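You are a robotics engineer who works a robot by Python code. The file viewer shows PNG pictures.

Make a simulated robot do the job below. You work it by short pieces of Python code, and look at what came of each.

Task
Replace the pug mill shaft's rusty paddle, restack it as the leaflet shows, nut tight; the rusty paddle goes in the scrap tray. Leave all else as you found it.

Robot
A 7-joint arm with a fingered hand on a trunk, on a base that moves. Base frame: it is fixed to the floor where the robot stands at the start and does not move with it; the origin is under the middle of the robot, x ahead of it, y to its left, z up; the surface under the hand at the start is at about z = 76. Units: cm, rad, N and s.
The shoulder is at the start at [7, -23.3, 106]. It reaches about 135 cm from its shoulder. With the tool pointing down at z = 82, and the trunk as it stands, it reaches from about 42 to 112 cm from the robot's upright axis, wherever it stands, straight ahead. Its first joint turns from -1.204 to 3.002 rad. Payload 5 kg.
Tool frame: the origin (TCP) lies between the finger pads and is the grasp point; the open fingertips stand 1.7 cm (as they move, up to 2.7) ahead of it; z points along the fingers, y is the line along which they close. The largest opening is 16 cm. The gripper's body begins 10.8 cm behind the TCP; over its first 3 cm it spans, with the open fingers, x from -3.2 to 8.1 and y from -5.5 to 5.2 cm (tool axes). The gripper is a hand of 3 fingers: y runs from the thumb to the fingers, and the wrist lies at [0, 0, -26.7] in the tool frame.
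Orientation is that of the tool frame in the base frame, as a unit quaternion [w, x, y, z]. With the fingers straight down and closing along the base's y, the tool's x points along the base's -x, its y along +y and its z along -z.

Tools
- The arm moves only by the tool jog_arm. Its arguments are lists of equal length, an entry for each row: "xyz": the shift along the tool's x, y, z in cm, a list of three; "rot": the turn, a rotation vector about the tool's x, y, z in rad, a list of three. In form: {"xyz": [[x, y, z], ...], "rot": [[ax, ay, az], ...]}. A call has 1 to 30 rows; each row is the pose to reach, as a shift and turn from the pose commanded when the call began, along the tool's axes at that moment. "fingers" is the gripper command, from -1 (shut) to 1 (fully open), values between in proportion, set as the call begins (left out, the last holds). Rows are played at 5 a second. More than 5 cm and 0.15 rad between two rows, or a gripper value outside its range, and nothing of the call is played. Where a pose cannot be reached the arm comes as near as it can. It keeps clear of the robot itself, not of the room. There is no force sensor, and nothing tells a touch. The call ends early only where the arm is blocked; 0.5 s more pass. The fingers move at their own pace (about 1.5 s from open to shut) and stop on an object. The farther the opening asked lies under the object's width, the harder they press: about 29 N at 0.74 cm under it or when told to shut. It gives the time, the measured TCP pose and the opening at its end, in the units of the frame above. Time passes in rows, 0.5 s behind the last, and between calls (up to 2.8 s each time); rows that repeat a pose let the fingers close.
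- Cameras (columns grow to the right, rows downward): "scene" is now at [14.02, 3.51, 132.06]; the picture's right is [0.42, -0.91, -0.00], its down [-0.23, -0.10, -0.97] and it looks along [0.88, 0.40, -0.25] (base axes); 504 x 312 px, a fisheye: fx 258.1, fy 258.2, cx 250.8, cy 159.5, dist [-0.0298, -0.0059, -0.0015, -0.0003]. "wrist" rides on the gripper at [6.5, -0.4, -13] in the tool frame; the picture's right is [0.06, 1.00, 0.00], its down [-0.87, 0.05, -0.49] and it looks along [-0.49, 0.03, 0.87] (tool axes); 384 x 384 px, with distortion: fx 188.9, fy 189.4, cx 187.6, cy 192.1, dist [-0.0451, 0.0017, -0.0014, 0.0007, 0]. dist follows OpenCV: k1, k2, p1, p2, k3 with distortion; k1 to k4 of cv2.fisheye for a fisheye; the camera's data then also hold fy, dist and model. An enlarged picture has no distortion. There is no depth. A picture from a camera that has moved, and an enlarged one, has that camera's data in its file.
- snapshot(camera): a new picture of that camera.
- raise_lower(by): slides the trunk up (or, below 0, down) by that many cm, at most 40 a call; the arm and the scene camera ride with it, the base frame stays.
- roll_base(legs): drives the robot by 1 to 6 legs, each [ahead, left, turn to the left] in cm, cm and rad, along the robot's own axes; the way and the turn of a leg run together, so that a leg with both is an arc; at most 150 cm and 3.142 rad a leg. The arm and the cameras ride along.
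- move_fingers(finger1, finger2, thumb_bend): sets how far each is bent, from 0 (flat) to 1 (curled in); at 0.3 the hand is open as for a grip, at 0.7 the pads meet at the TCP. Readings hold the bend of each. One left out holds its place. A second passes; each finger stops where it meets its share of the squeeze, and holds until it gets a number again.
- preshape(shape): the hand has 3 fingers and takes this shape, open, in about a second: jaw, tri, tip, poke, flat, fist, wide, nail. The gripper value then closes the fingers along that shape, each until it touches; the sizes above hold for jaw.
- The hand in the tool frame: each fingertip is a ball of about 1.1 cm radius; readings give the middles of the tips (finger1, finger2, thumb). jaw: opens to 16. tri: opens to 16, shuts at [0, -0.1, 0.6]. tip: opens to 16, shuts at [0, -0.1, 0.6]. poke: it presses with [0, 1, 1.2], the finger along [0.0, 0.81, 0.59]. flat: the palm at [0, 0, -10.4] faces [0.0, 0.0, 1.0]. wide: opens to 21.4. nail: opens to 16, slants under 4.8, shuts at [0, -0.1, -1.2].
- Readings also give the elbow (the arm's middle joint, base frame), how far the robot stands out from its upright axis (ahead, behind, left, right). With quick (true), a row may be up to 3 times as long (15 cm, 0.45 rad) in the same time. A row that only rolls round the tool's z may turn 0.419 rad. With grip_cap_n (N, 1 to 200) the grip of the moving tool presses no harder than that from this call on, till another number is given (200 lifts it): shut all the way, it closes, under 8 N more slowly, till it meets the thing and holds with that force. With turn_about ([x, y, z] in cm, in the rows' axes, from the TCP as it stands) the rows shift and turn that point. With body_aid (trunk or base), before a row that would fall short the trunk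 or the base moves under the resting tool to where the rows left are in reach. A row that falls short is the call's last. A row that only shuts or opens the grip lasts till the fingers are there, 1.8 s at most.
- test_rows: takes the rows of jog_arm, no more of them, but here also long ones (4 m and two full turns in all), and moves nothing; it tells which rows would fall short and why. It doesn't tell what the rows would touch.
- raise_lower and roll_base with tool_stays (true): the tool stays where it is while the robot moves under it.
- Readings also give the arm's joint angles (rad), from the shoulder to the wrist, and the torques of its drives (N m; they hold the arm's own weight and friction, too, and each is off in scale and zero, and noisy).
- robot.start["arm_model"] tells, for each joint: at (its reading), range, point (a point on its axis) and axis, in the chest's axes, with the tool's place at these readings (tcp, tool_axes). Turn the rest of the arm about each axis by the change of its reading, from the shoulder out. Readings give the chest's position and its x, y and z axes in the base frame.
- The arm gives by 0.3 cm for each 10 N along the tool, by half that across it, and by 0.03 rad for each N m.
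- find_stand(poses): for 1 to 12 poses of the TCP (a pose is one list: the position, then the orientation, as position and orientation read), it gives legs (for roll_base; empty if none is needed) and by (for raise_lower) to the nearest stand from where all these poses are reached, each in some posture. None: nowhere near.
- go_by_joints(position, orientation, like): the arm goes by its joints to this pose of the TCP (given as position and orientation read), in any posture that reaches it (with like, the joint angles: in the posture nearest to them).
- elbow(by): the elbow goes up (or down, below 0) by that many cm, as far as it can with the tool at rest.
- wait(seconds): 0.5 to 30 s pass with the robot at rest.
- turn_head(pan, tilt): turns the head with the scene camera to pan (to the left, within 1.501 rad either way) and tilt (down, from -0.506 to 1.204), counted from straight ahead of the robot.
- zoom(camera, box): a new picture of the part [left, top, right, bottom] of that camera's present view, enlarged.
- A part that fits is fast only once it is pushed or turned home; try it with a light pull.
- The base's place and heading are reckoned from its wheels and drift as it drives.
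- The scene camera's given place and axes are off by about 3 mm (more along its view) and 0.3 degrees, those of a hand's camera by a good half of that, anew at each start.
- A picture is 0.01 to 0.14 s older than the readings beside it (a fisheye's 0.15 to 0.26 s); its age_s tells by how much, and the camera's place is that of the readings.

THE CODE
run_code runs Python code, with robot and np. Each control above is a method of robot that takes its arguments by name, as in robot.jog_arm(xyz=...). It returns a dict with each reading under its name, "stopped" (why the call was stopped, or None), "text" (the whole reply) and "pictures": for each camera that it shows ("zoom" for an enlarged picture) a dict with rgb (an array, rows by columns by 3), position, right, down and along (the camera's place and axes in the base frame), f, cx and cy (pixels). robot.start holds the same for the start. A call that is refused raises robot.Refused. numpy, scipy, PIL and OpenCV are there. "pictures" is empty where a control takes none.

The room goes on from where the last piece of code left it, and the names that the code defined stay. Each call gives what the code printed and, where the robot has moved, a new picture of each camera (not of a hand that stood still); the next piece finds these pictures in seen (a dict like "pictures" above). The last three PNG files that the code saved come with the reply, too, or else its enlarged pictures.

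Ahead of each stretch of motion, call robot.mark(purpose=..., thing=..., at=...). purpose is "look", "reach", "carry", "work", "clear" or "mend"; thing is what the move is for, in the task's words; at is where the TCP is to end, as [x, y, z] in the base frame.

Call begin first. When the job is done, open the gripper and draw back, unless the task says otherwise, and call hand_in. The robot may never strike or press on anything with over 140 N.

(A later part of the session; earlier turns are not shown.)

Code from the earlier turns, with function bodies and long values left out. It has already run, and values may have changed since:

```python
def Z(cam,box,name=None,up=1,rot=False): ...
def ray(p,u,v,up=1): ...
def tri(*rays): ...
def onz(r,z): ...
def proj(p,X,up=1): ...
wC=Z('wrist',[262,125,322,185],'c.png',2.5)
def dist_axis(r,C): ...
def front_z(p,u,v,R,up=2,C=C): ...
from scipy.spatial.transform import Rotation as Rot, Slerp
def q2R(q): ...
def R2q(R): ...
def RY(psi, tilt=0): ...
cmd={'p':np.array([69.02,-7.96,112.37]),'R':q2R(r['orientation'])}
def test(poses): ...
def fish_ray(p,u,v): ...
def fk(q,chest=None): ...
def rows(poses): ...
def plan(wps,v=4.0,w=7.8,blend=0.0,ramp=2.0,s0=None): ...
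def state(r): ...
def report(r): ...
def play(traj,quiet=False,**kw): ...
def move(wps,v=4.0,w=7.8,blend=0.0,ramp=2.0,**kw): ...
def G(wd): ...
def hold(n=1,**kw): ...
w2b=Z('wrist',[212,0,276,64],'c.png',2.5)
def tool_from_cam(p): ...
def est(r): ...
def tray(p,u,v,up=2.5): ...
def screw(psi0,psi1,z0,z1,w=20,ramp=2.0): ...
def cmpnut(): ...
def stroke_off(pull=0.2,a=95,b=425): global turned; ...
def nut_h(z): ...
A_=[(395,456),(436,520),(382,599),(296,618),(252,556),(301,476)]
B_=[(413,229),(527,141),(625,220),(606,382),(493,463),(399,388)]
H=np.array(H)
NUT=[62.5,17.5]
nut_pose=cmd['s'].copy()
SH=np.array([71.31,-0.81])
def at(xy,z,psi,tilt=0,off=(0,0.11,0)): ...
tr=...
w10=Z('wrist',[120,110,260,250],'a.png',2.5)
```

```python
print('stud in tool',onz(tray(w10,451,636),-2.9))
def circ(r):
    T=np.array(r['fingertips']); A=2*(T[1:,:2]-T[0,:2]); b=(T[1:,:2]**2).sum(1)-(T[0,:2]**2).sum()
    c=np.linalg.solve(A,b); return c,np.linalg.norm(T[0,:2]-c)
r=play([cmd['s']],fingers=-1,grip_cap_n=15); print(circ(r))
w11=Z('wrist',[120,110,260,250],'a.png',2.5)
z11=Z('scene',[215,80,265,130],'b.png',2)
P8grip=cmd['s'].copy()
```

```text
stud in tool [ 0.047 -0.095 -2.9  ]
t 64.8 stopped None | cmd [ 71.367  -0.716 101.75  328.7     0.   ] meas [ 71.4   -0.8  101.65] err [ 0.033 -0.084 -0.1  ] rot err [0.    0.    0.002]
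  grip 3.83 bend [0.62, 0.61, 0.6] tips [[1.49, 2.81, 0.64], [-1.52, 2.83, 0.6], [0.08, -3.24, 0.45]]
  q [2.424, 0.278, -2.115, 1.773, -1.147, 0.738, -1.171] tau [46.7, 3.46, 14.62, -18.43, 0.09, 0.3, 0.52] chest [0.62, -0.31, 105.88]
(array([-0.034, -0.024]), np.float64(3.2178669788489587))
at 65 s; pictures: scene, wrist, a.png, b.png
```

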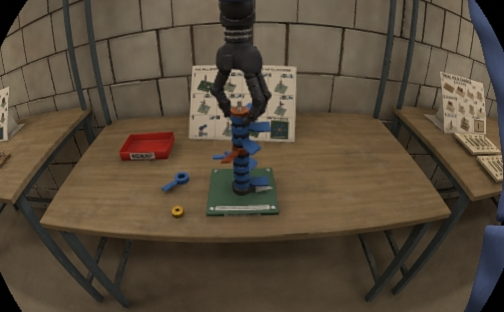

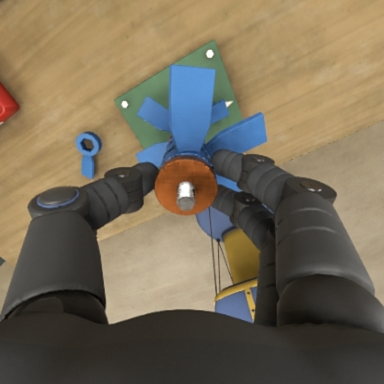

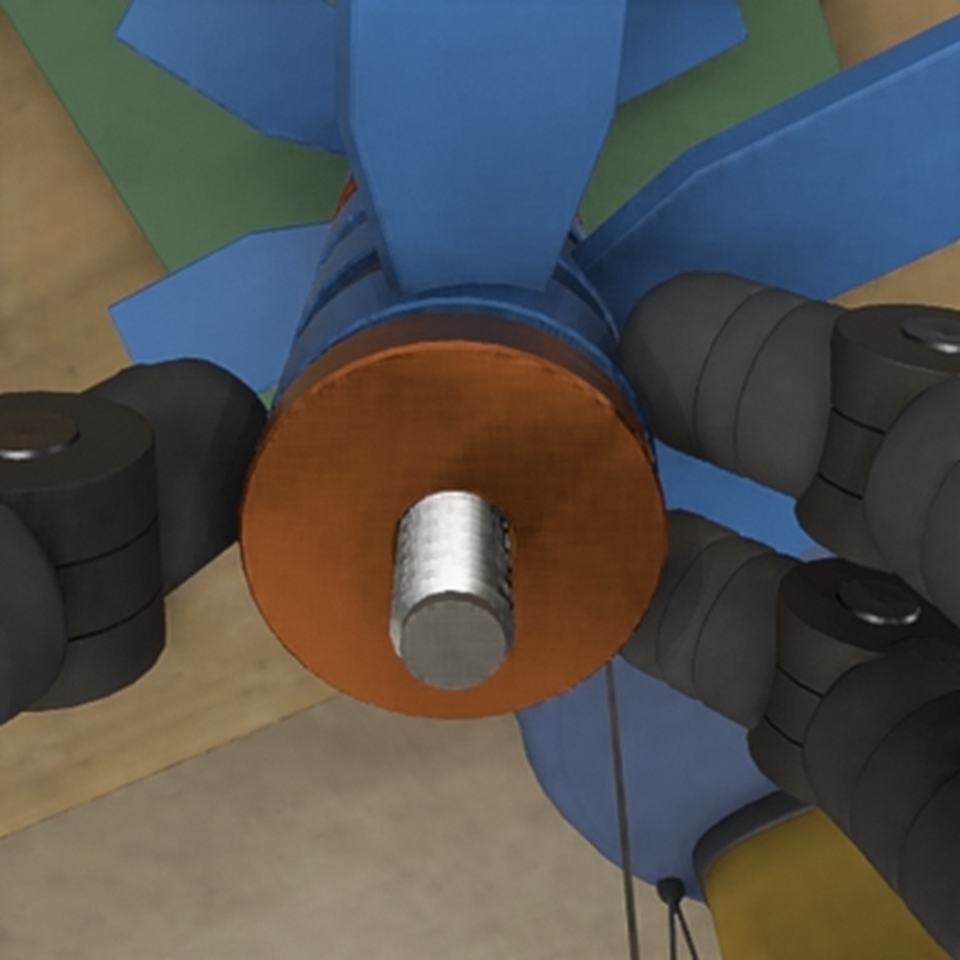

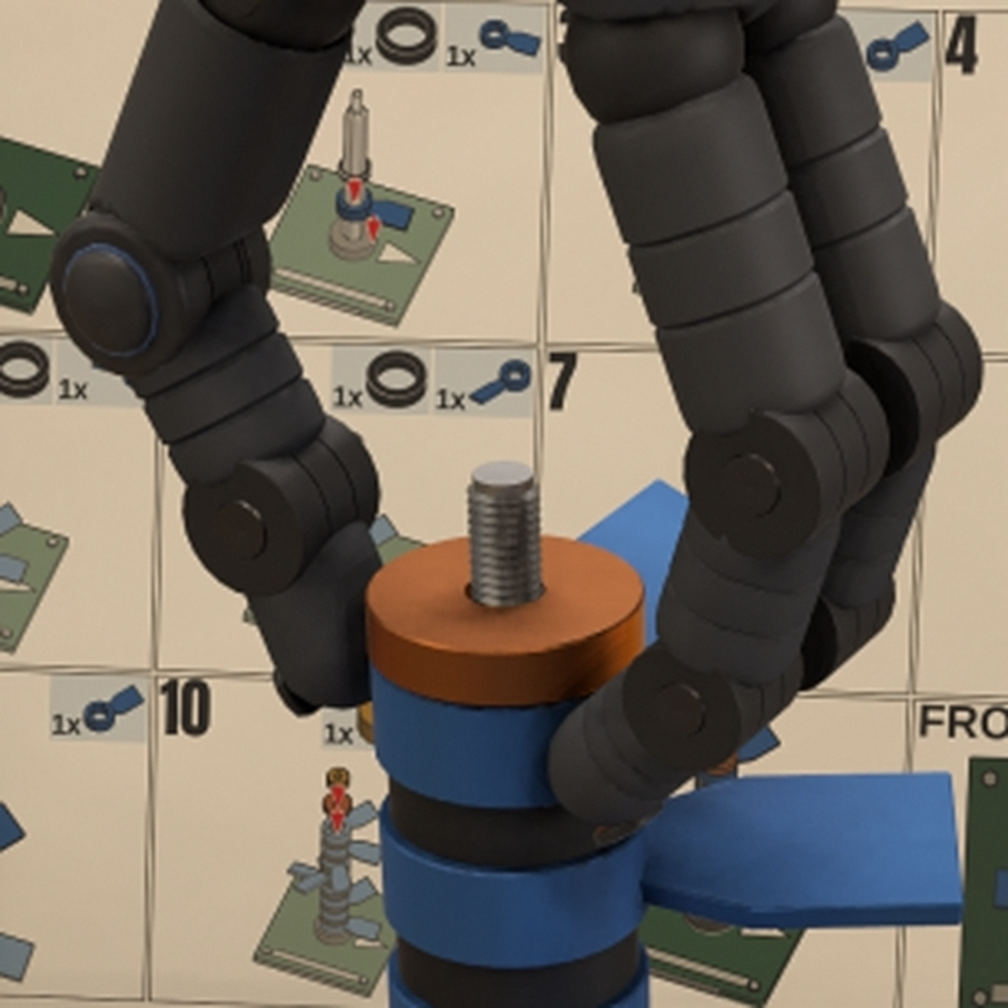

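```python
PK8=[83,-21]
robot.mark(purpose='carry',thing='top paddle and washer',at=PK8+[77.8])
s=cmd['s'].copy(); s[2]=108
r=move([s],v=1.5,ramp=1.5); print(circ(r))
w12=Z('wrist',[120,110,260,250],'a.png',2.5)
z12=Z('scene',[215,80,265,130],'b.png',2)
```

```text
t 66.5 stopped None | cmd [ 71.367  -0.716 108.    328.7     0.   ] meas [ 71.46  -0.71 107.95] err [ 0.093  0.006 -0.05 ] rot err [0.    0.    0.002]
  grip 3.7 bend [0.62, 0.62, 0.6] tips [[1.54, 2.71, 0.57], [-1.54, 2.73, 0.63], [0.08, -3.24, 0.45]]
  q [2.494, 0.257, -2.122, 1.703, -1.197, 0.838, -1.243] tau [46.45, 5.09, 13.8, -19.67, -0.15, 0.46, 0.26] chest [0.64, -0.3, 105.86]
(array([-0.018, -0.062]), np.float64(3.1797012708545314))
at 67 s; pictures: scene, wrist, a.png, b.png
```

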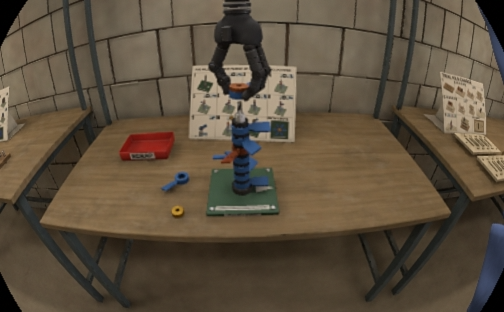

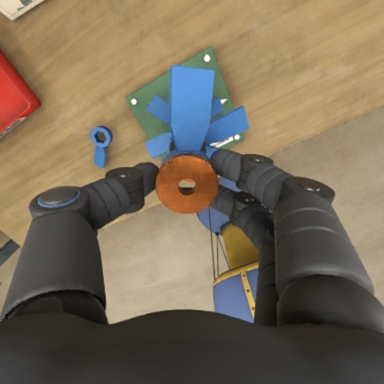

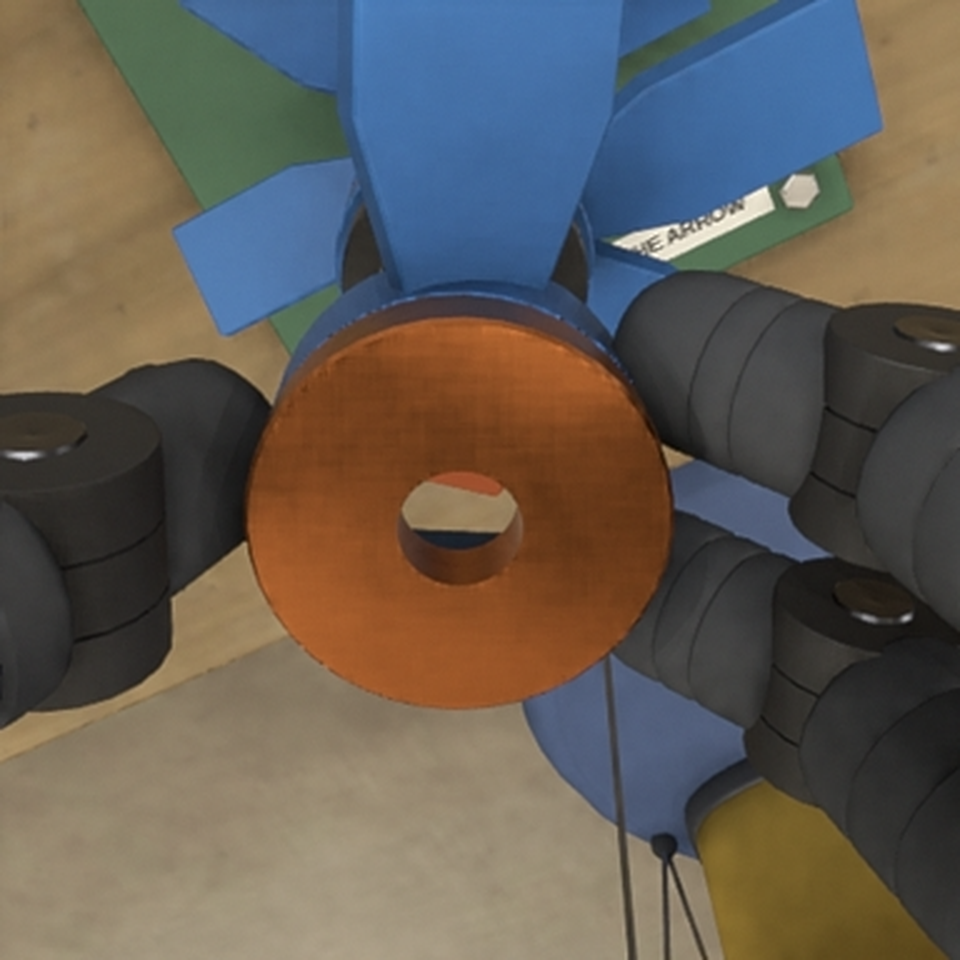

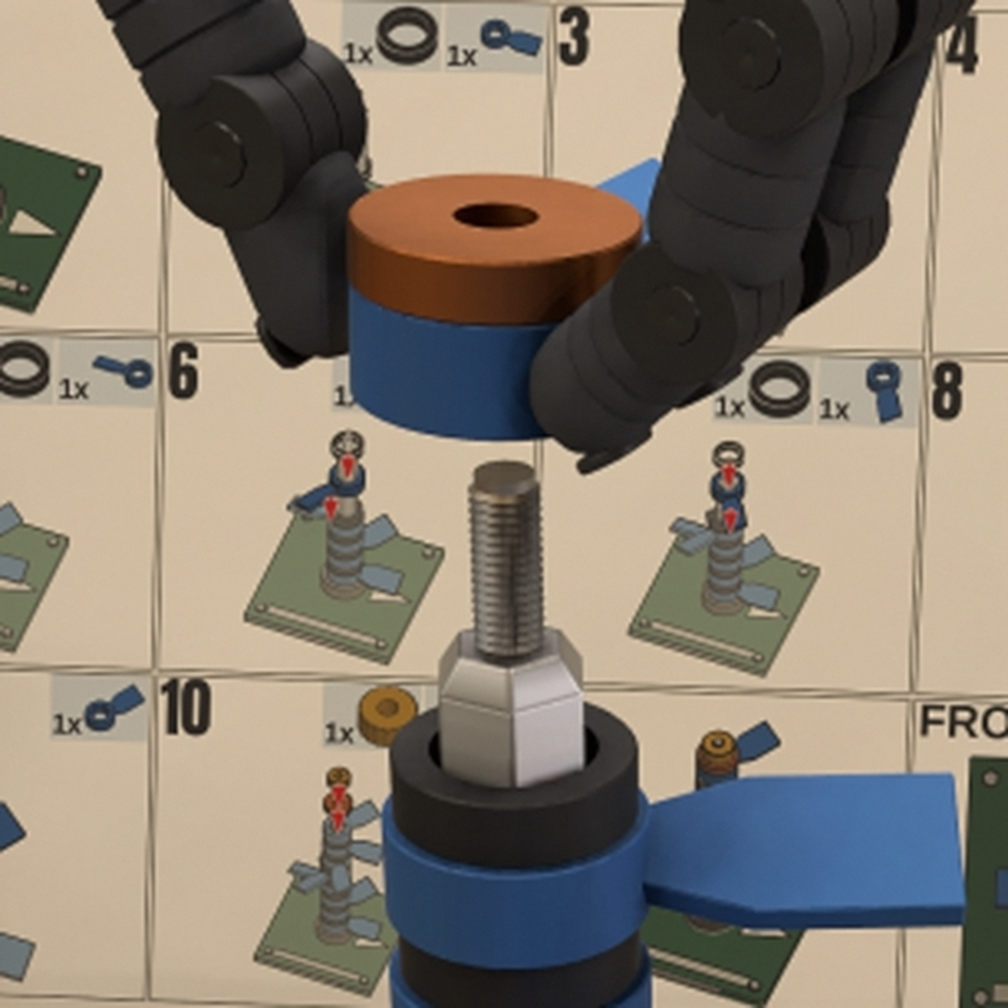

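```python
tr=plan([[81,-18,107,328.7,0],PK8+[95,328.7,0],PK8+[80,328.7,0],PK8+[77.78,328.7,0]],v=[4,4,4,1.2],blend=0.6,ramp=2.5)
t=test([(s[:3],RY(s[3],s[4])) for s in tr])
r=play(tr); print(circ(r))
w13=Z('wrist',[120,110,260,250],'a.png',2.5)
z13=Z('scene',[285,135,345,195],'b.png',2)
```

```text
every row is in reach
fingertips at the last pose, as now bent (base frame): [[82.9, -24.1, 77.2], [80.4, -22.6, 77.2], [84.7, -18.3, 77.3]]
t 70.2 stopped None | cmd [ 83.   -21.    77.78 328.7    0.  ] meas [ 83.02 -21.11  77.84] err [ 0.02 -0.11  0.06] rot err [-0.002 -0.001  0.002]
  grip 3.76 bend [0.62, 0.62, 0.6] tips [[1.54, 2.71, 0.57], [-1.54, 2.73, 0.63], [0.08, -3.24, 0.45]]
  q [2.084, 0.511, -2.238, 1.662, -1.136, 0.398, -1.508] tau [55.73, -4.55, 19.21, -13.57, 0.18, 0.51, 0.49] chest [0.59, -0.38, 105.96]
(array([-0.018, -0.062]), np.float64(3.1797012708545314))
at 70 s; pictures: scene, wrist, a.png, b.png
```

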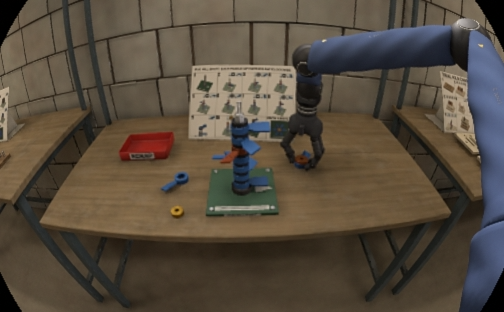

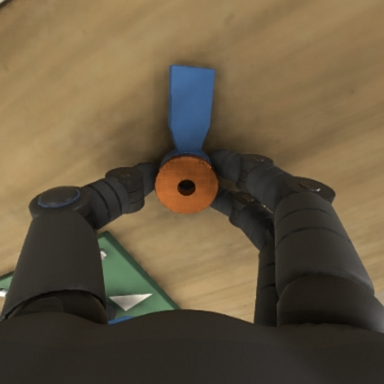

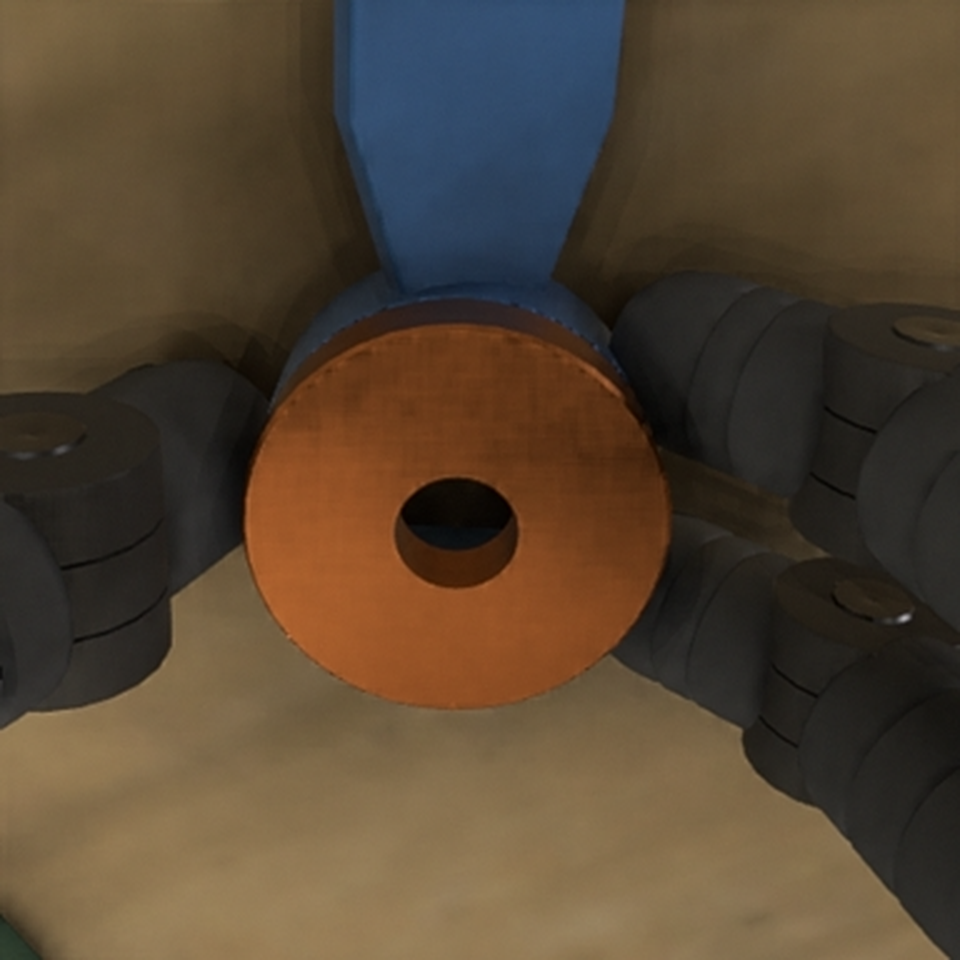

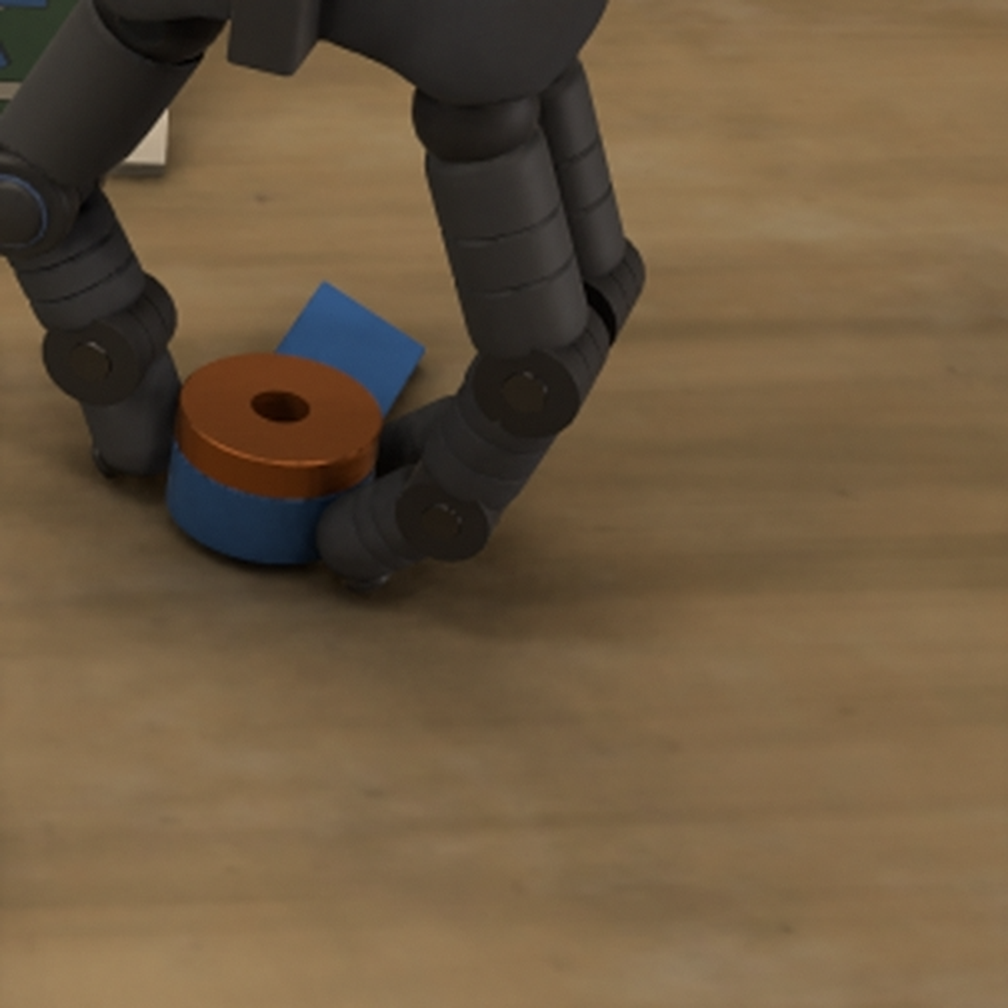

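```python
PARK={}
def release(name,thing,dz=-0.1,wd=7.0):
    s=cmd['s'].copy(); s[2]+=dz
    robot.mark(purpose='clear',thing=thing,at=[s[0],s[1],s[2]+5])
    r=play([s],fingers=G(wd),quiet=True); PARK[name]=s.copy(); return r
r=release('P8','top paddle and washer')
wp8=Z('wrist',[120,110,260,250],'c.png',2)
g=at(SH,98.78,268.7,off=(0,0.05,0))
robot.mark(purpose='reach',thing='seventh paddle and spacer',at=g[:3])
tr=plan([PK8+[95,310,0],[80,-16,108.5,290,0],g[:2]+[108.5,268.7,0],g],v=[4.5,4.5,4.2,2.5],blend=0.45)
r=play(tr)
w14=Z('wrist',[120,110,260,250],'a.png',2.5)
z14=Z('scene',[215,90,265,140],'b.png',2)
```

```text
t 75.8 stopped None | cmd [ 71.36   -0.811  98.78  268.7     0.   ] meas [71.32 -0.82 98.81] err [-0.04  -0.009  0.03 ] rot err [-0.004 -0.004  0.   ]
  grip 6.97 bend [0.52, 0.53, 0.53] tips [[1.45, 4.61, 0.6], [-1.5, 4.43, 0.53], [-0.02, -4.7, 0.57]]
  q [2.363, 0.3, -2.072, 1.798, -1.175, 0.672, -0.11] tau [46.54, 3.82, 15.3, -16.5, 0.23, 0.34, 0.38] chest [0.42, -0.27, 106.05]
at 76 s; pictures: scene, wrist, c.png, a.png, b.png
```

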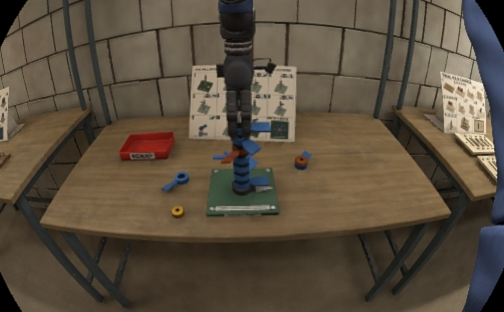

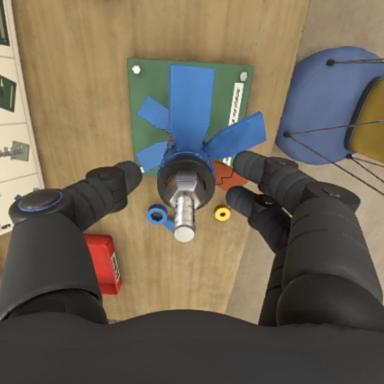

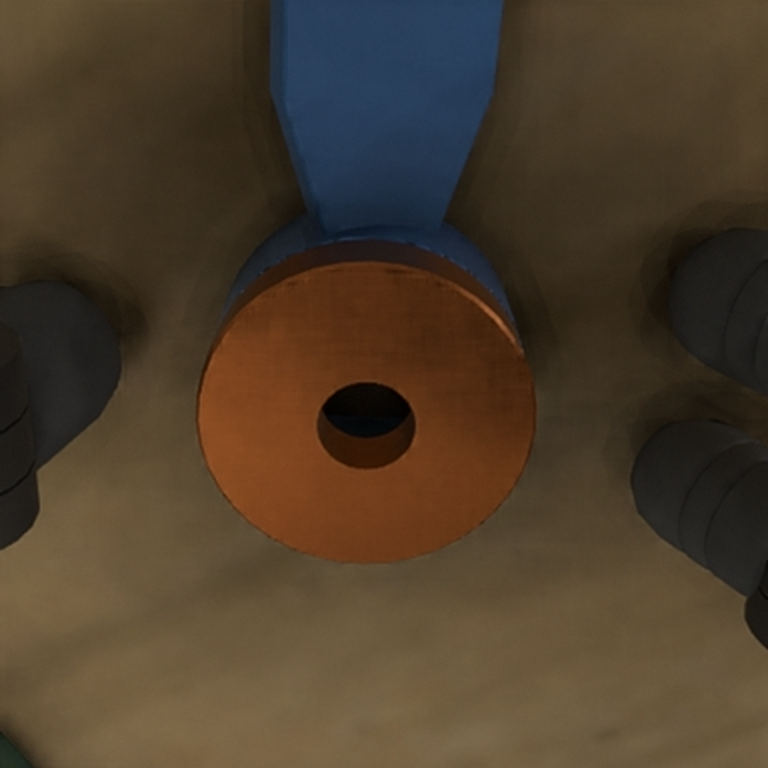

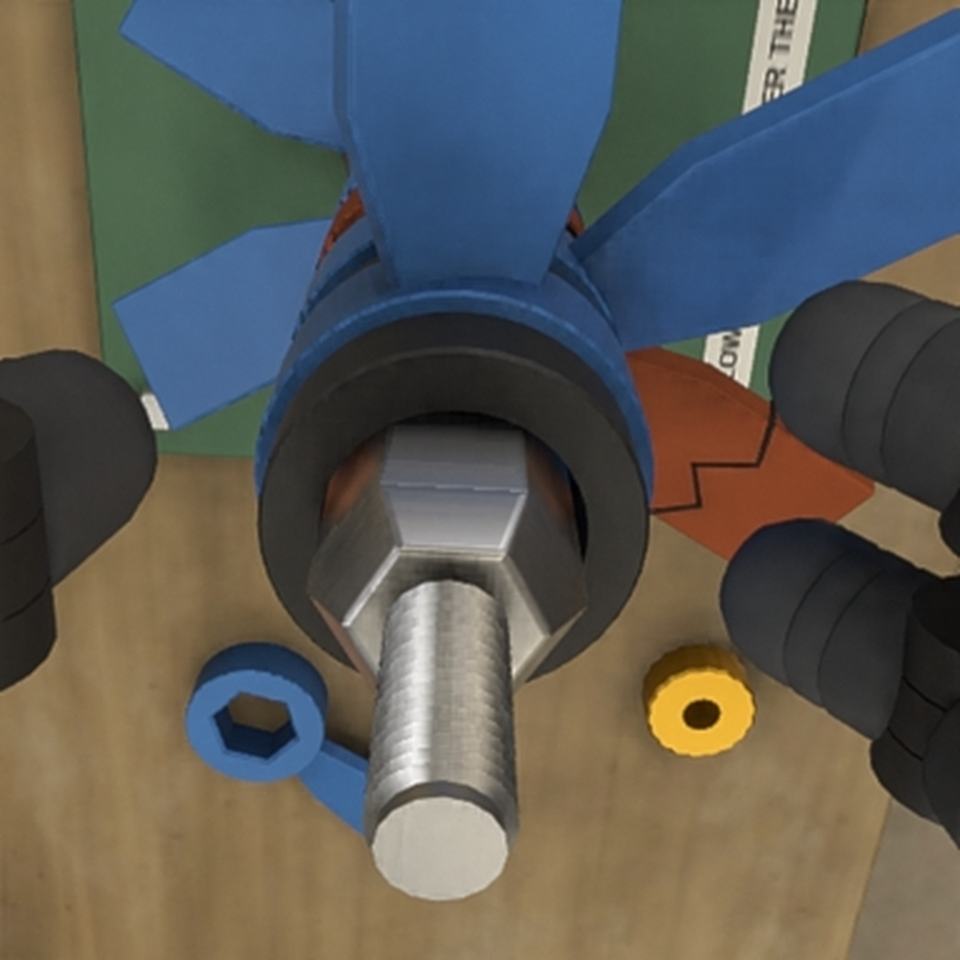

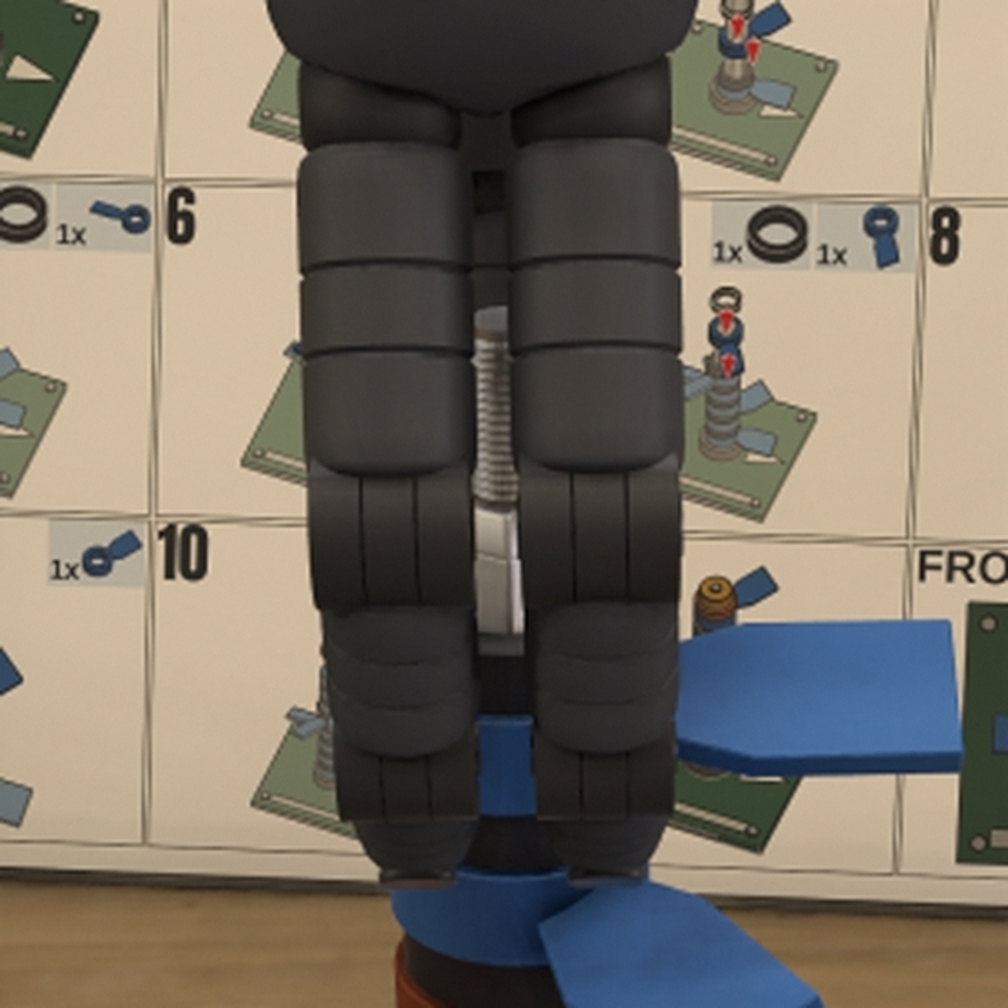

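```python
print('stud in tool',onz(tray(w14,440,848),-(104.61-98.8)))
r=play([cmd['s']],fingers=-1,grip_cap_n=15); print(circ(r))
w15=Z('wrist',[120,110,260,250]); P7grip=cmd['s'].copy()
PK7=[72,-25]
robot.mark(purpose='carry',thing='seventh paddle and spacer',at=PK7+[77.8])
s=cmd['s'].copy(); s[2]=108
r=move([s],v=2.0,ramp=1.5); print(circ(r))
w16=Z('wrist',[120,110,260,250],'a.png',2.5)
z16=Z('scene',[215,80,265,130],'b.png',2)
```

```text
stud in tool [ 0.018 -0.149 -5.81 ]
t 77.9 stopped None | cmd [ 71.36   -0.811  98.78  268.7     0.   ] meas [71.39 -0.73 98.74] err [ 0.03   0.081 -0.04 ] rot err [-0.001 -0.004  0.   ]
  grip 3.8 bend [0.61, 0.61, 0.6] tips [[1.49, 2.78, 0.61], [-1.54, 2.75, 0.67], [0.07, -3.14, 0.44]]
  q [2.363, 0.3, -2.073, 1.798, -1.175, 0.67, -0.11] tau [46.99, 3.77, 16.0, -16.24, -0.08, 1.03, 0.5] chest [0.46, -0.27, 106.04]
(array([0.002, 0.007]), np.float64(3.1472681259063093))
t 79.7 stopped None | cmd [ 71.36   -0.811 108.    268.7     0.   ] meas [ 71.49  -0.92 107.77] err [ 0.13  -0.109 -0.23 ] rot err [-0.001 -0.004  0.   ]
  grip 3.66 bend [0.61, 0.61, 0.6] tips [[1.49, 2.78, 0.61], [-1.54, 2.75, 0.67], [0.07, -3.14, 0.44]]
  q [2.463, 0.276, -2.072, 1.702, -1.255, 0.806, -0.213] tau [46.22, 3.66, 14.92, -18.78, -0.05, 0.27, 0.42] chest [0.42, -0.27, 106.04]
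(array([0.002, 0.007]), np.float64(3.1472681259063093))
at 80 s; pictures: scene, wrist, a.png, b.png
```

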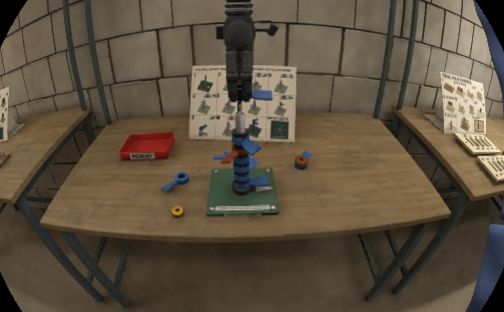

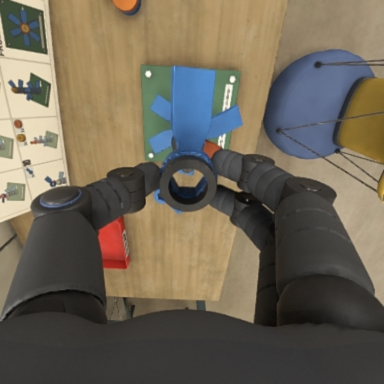

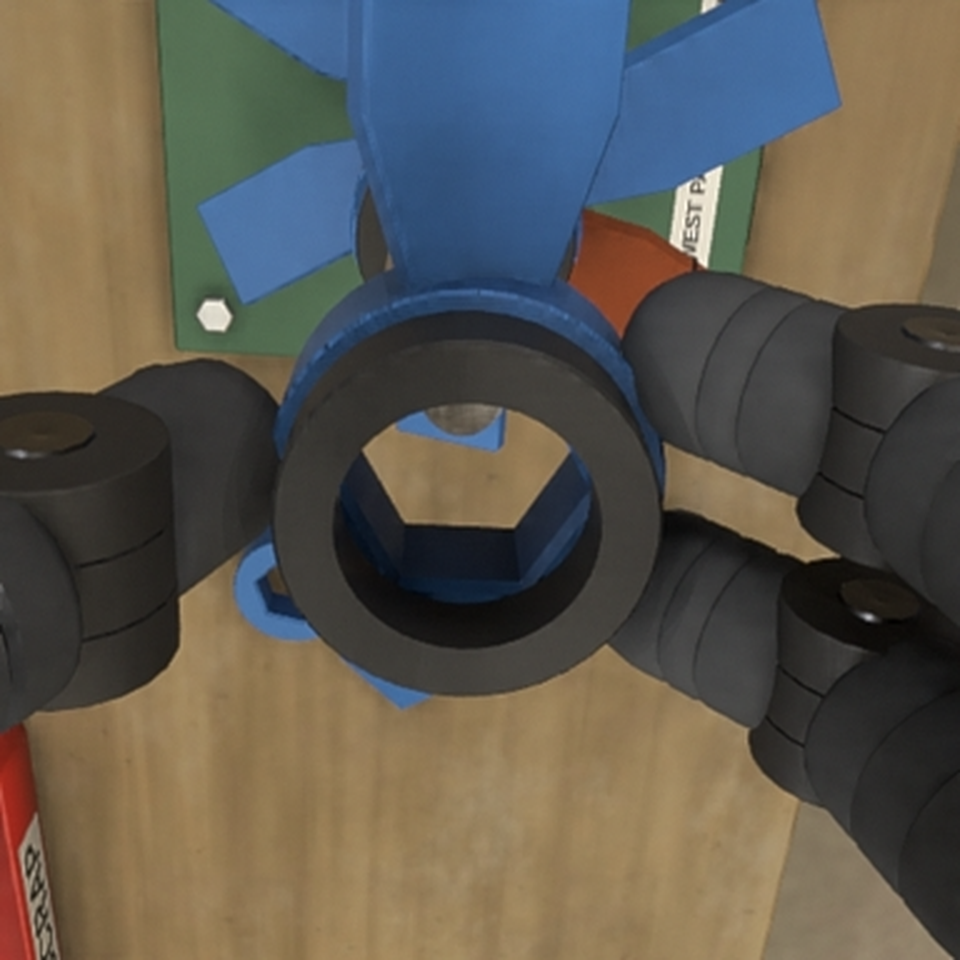

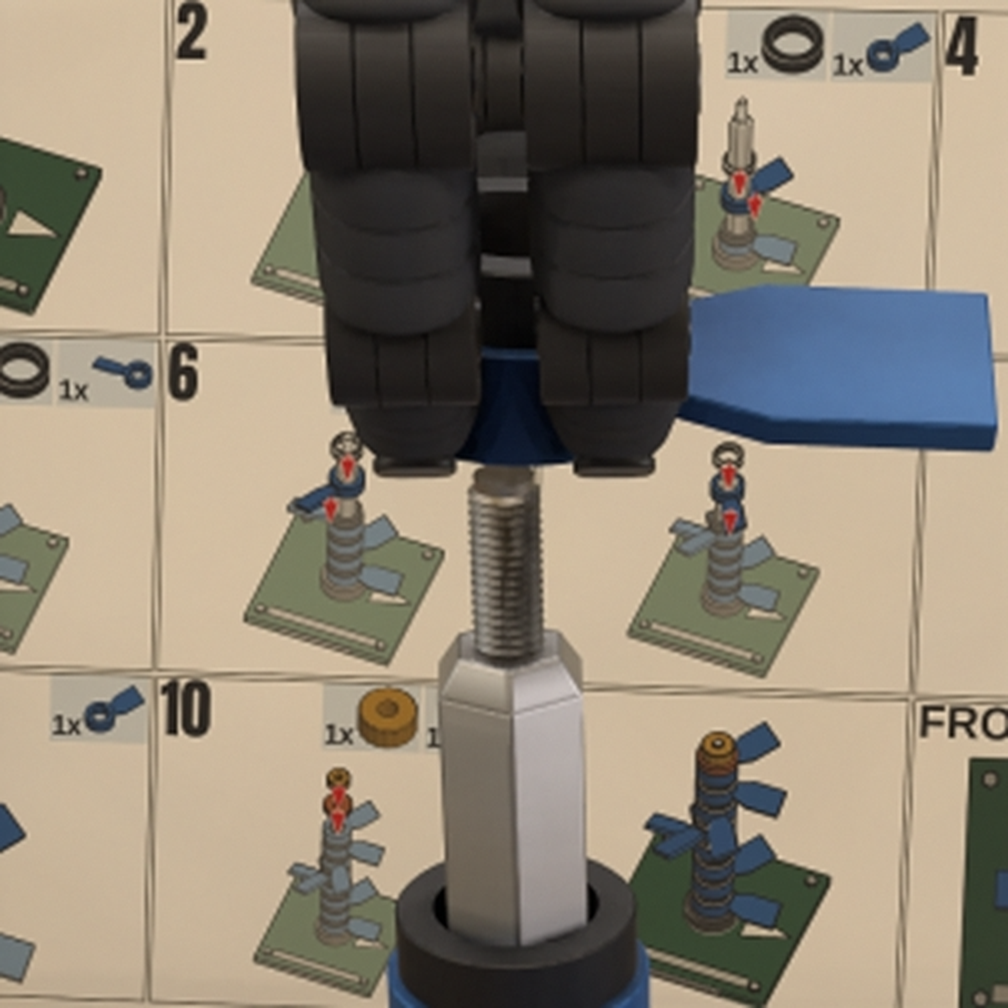

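```python
tr=plan([[72,-20,107,268.7,0],PK7+[95,268.7,0],PK7+[80,268.7,0],PK7+[77.8,268.7,0]],v=[4,4,4,1.2],blend=0.6,ramp=2.5)
r=play(tr); print(circ(r))
w17=Z('wrist',[120,110,260,250])
r=release('P7','seventh paddle and spacer')
wp7=Z('wrist',[120,110,260,250],'c.png',2)
g=at(SH,95.78,208.7,off=(0,0.05,0))
robot.mark(purpose='reach',thing='sixth paddle and spacer',at=g[:3])
tr=plan([PK7+[95,250,0],[72,-18,108.5,230,0],g[:2]+[108.5,208.7,0],g[:2]+[99,208.7,0],g],v=[4.5,4.5,4.2,3.5,2.0],blend=0.45)
r=play(tr)
w18=Z('wrist',[120,110,260,250],'a.png',2.5)
z18=Z('scene',[210,90,270,150],'b.png',2)
```

```text
t 83.4 stopped None | cmd [ 72.  -25.   77.8 268.7   0. ] meas [ 71.99 -25.09  77.86] err [-0.01 -0.09  0.06] rot err [0.    0.003 0.001]
  grip 3.7 bend [0.62, 0.61, 0.6] tips [[1.49, 2.78, 0.61], [-1.54, 2.75, 0.67], [0.07, -3.14, 0.44]]
  q [2.145, 0.686, -2.222, 1.953, -1.169, 0.302, -0.363] tau [49.42, -9.44, 18.48, -11.51, -0.09, 0.35, 0.46] chest [0.51, -0.39, 106.07]
(array([0.002, 0.007]), np.float64(3.1472681259063093))
t 88.9 stopped None | cmd [ 71.334  -0.854  95.78  208.7     0.   ] meas [71.52 -0.88 95.79] err [ 0.186 -0.026  0.01 ] rot err [ 0.001  0.002 -0.004]
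  grip 6.95 bend [0.53, 0.53, 0.53] tips [[1.49, 4.55, 0.61], [-1.51, 4.47, 0.79], [0.05, -4.72, 0.51]]
  q [2.316, 0.311, -2.061, 1.813, -1.173, 0.625, 0.953] tau [48.52, 2.55, 16.26, -15.98, 0.09, 0.3, 0.45] chest [0.38, -0.28, 105.74]
at 89 s; pictures: scene, wrist, c.png, a.png, b.png
```

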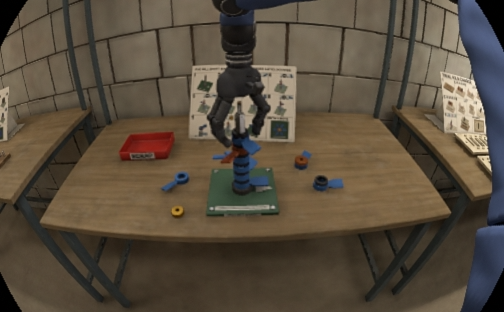

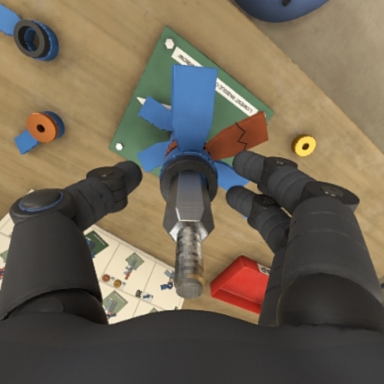

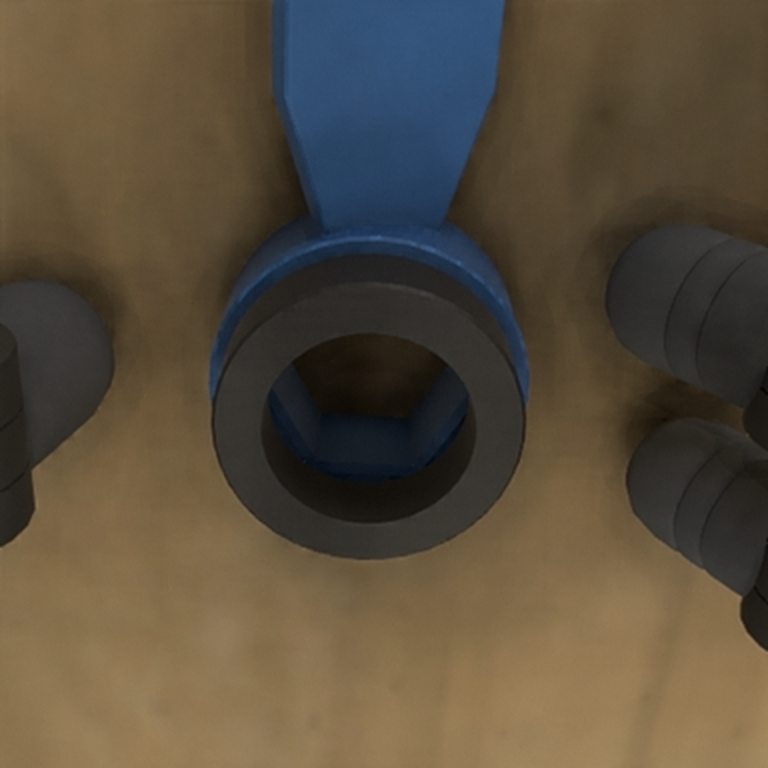

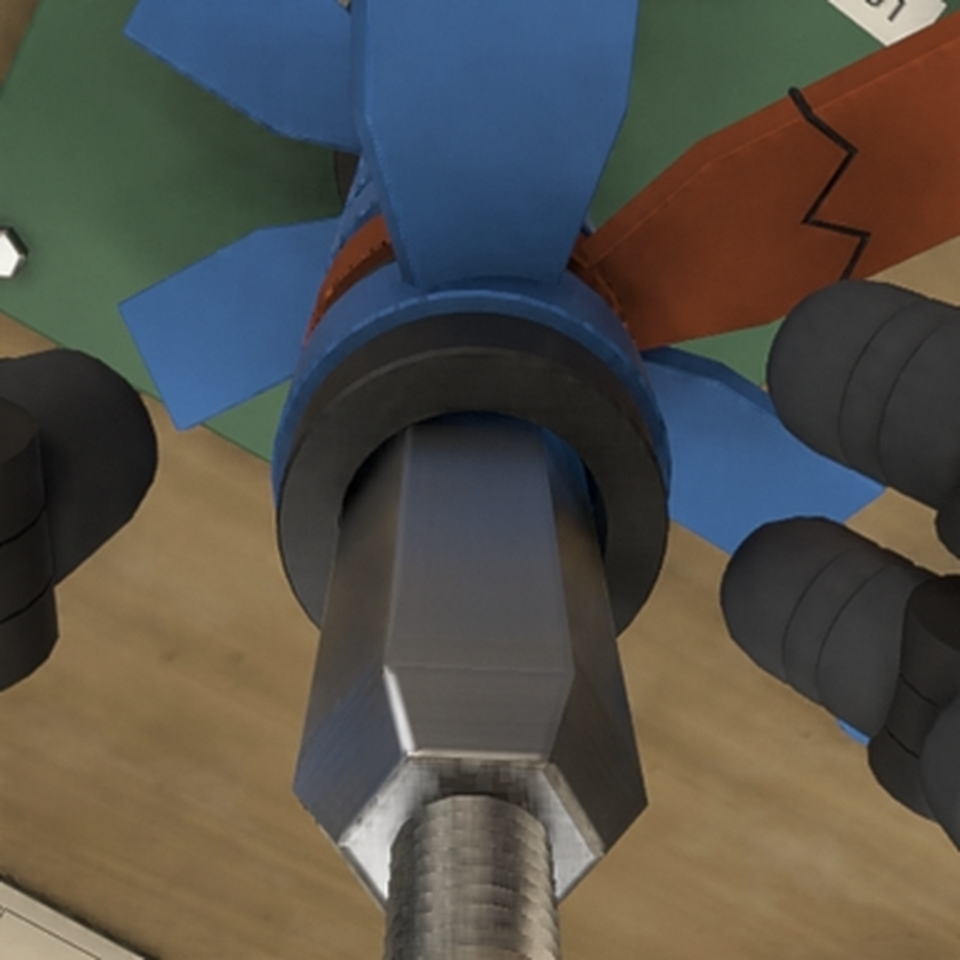

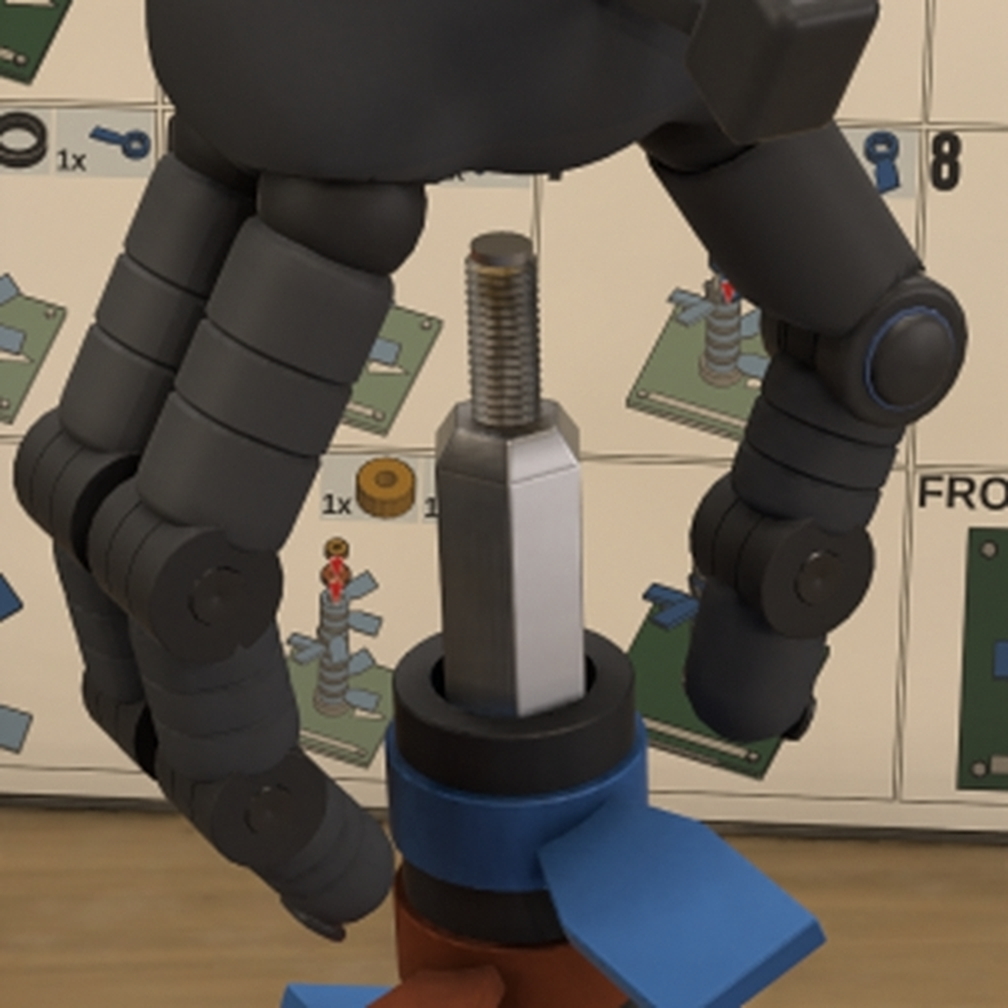

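```python
r=play([cmd['s']],fingers=-1,grip_cap_n=15); print(circ(r))
w19=Z('wrist',[120,110,260,250]); P6grip=cmd['s'].copy()
PK6=[63,-20.5]
robot.mark(purpose='carry',thing='sixth paddle and spacer',at=PK6+[77.8])
s=cmd['s'].copy(); s[2]=108
r=move([s],v=2.2,ramp=1.5); print(circ(r))
w20=Z('wrist',[120,110,260,250],'a.png',2.5)
z20=Z('scene',[205,80,275,150],'b.png',2)
```

```text
t 90.6 stopped None | cmd [ 71.334  -0.854  95.78  208.7     0.   ] meas [71.55 -0.88 95.75] err [ 0.216 -0.026 -0.03 ] rot err [ 0.001  0.002 -0.004]
  grip 3.7 bend [0.61, 0.61, 0.61] tips [[1.49, 2.98, 0.59], [-1.47, 2.86, 0.55], [-0.03, -3.1, 0.53]]
  q [2.314, 0.311, -2.061, 1.813, -1.173, 0.625, 0.953] tau [47.27, 3.81, 16.4, -16.51, 0.0, 0.29, 0.57] chest [0.38, -0.29, 105.73]
(array([0.125, 0.091]), np.float64(3.195077231471432))
t 92.7 stopped None | cmd [ 71.334  -0.854 108.    208.7     0.   ] meas [ 71.41  -0.78 107.97] err [ 0.076  0.074 -0.03 ] rot err [ 0.003  0.003 -0.004]
  grip 3.66 bend [0.61, 0.61, 0.61] tips [[1.46, 2.87, 0.6], [-1.47, 2.86, 0.55], [-0.04, -3.0, 0.55]]
  q [2.484, 0.265, -2.107, 1.703, -1.213, 0.829, 0.85] tau [44.71, 3.8, 13.09, -19.56, -0.16, 0.33, 0.32] chest [0.47, -0.17, 106.0]
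(array([0.004, 0.115]), np.float64(3.1156267410219405))
at 93 s; pictures: scene, wrist, a.png, b.png
```

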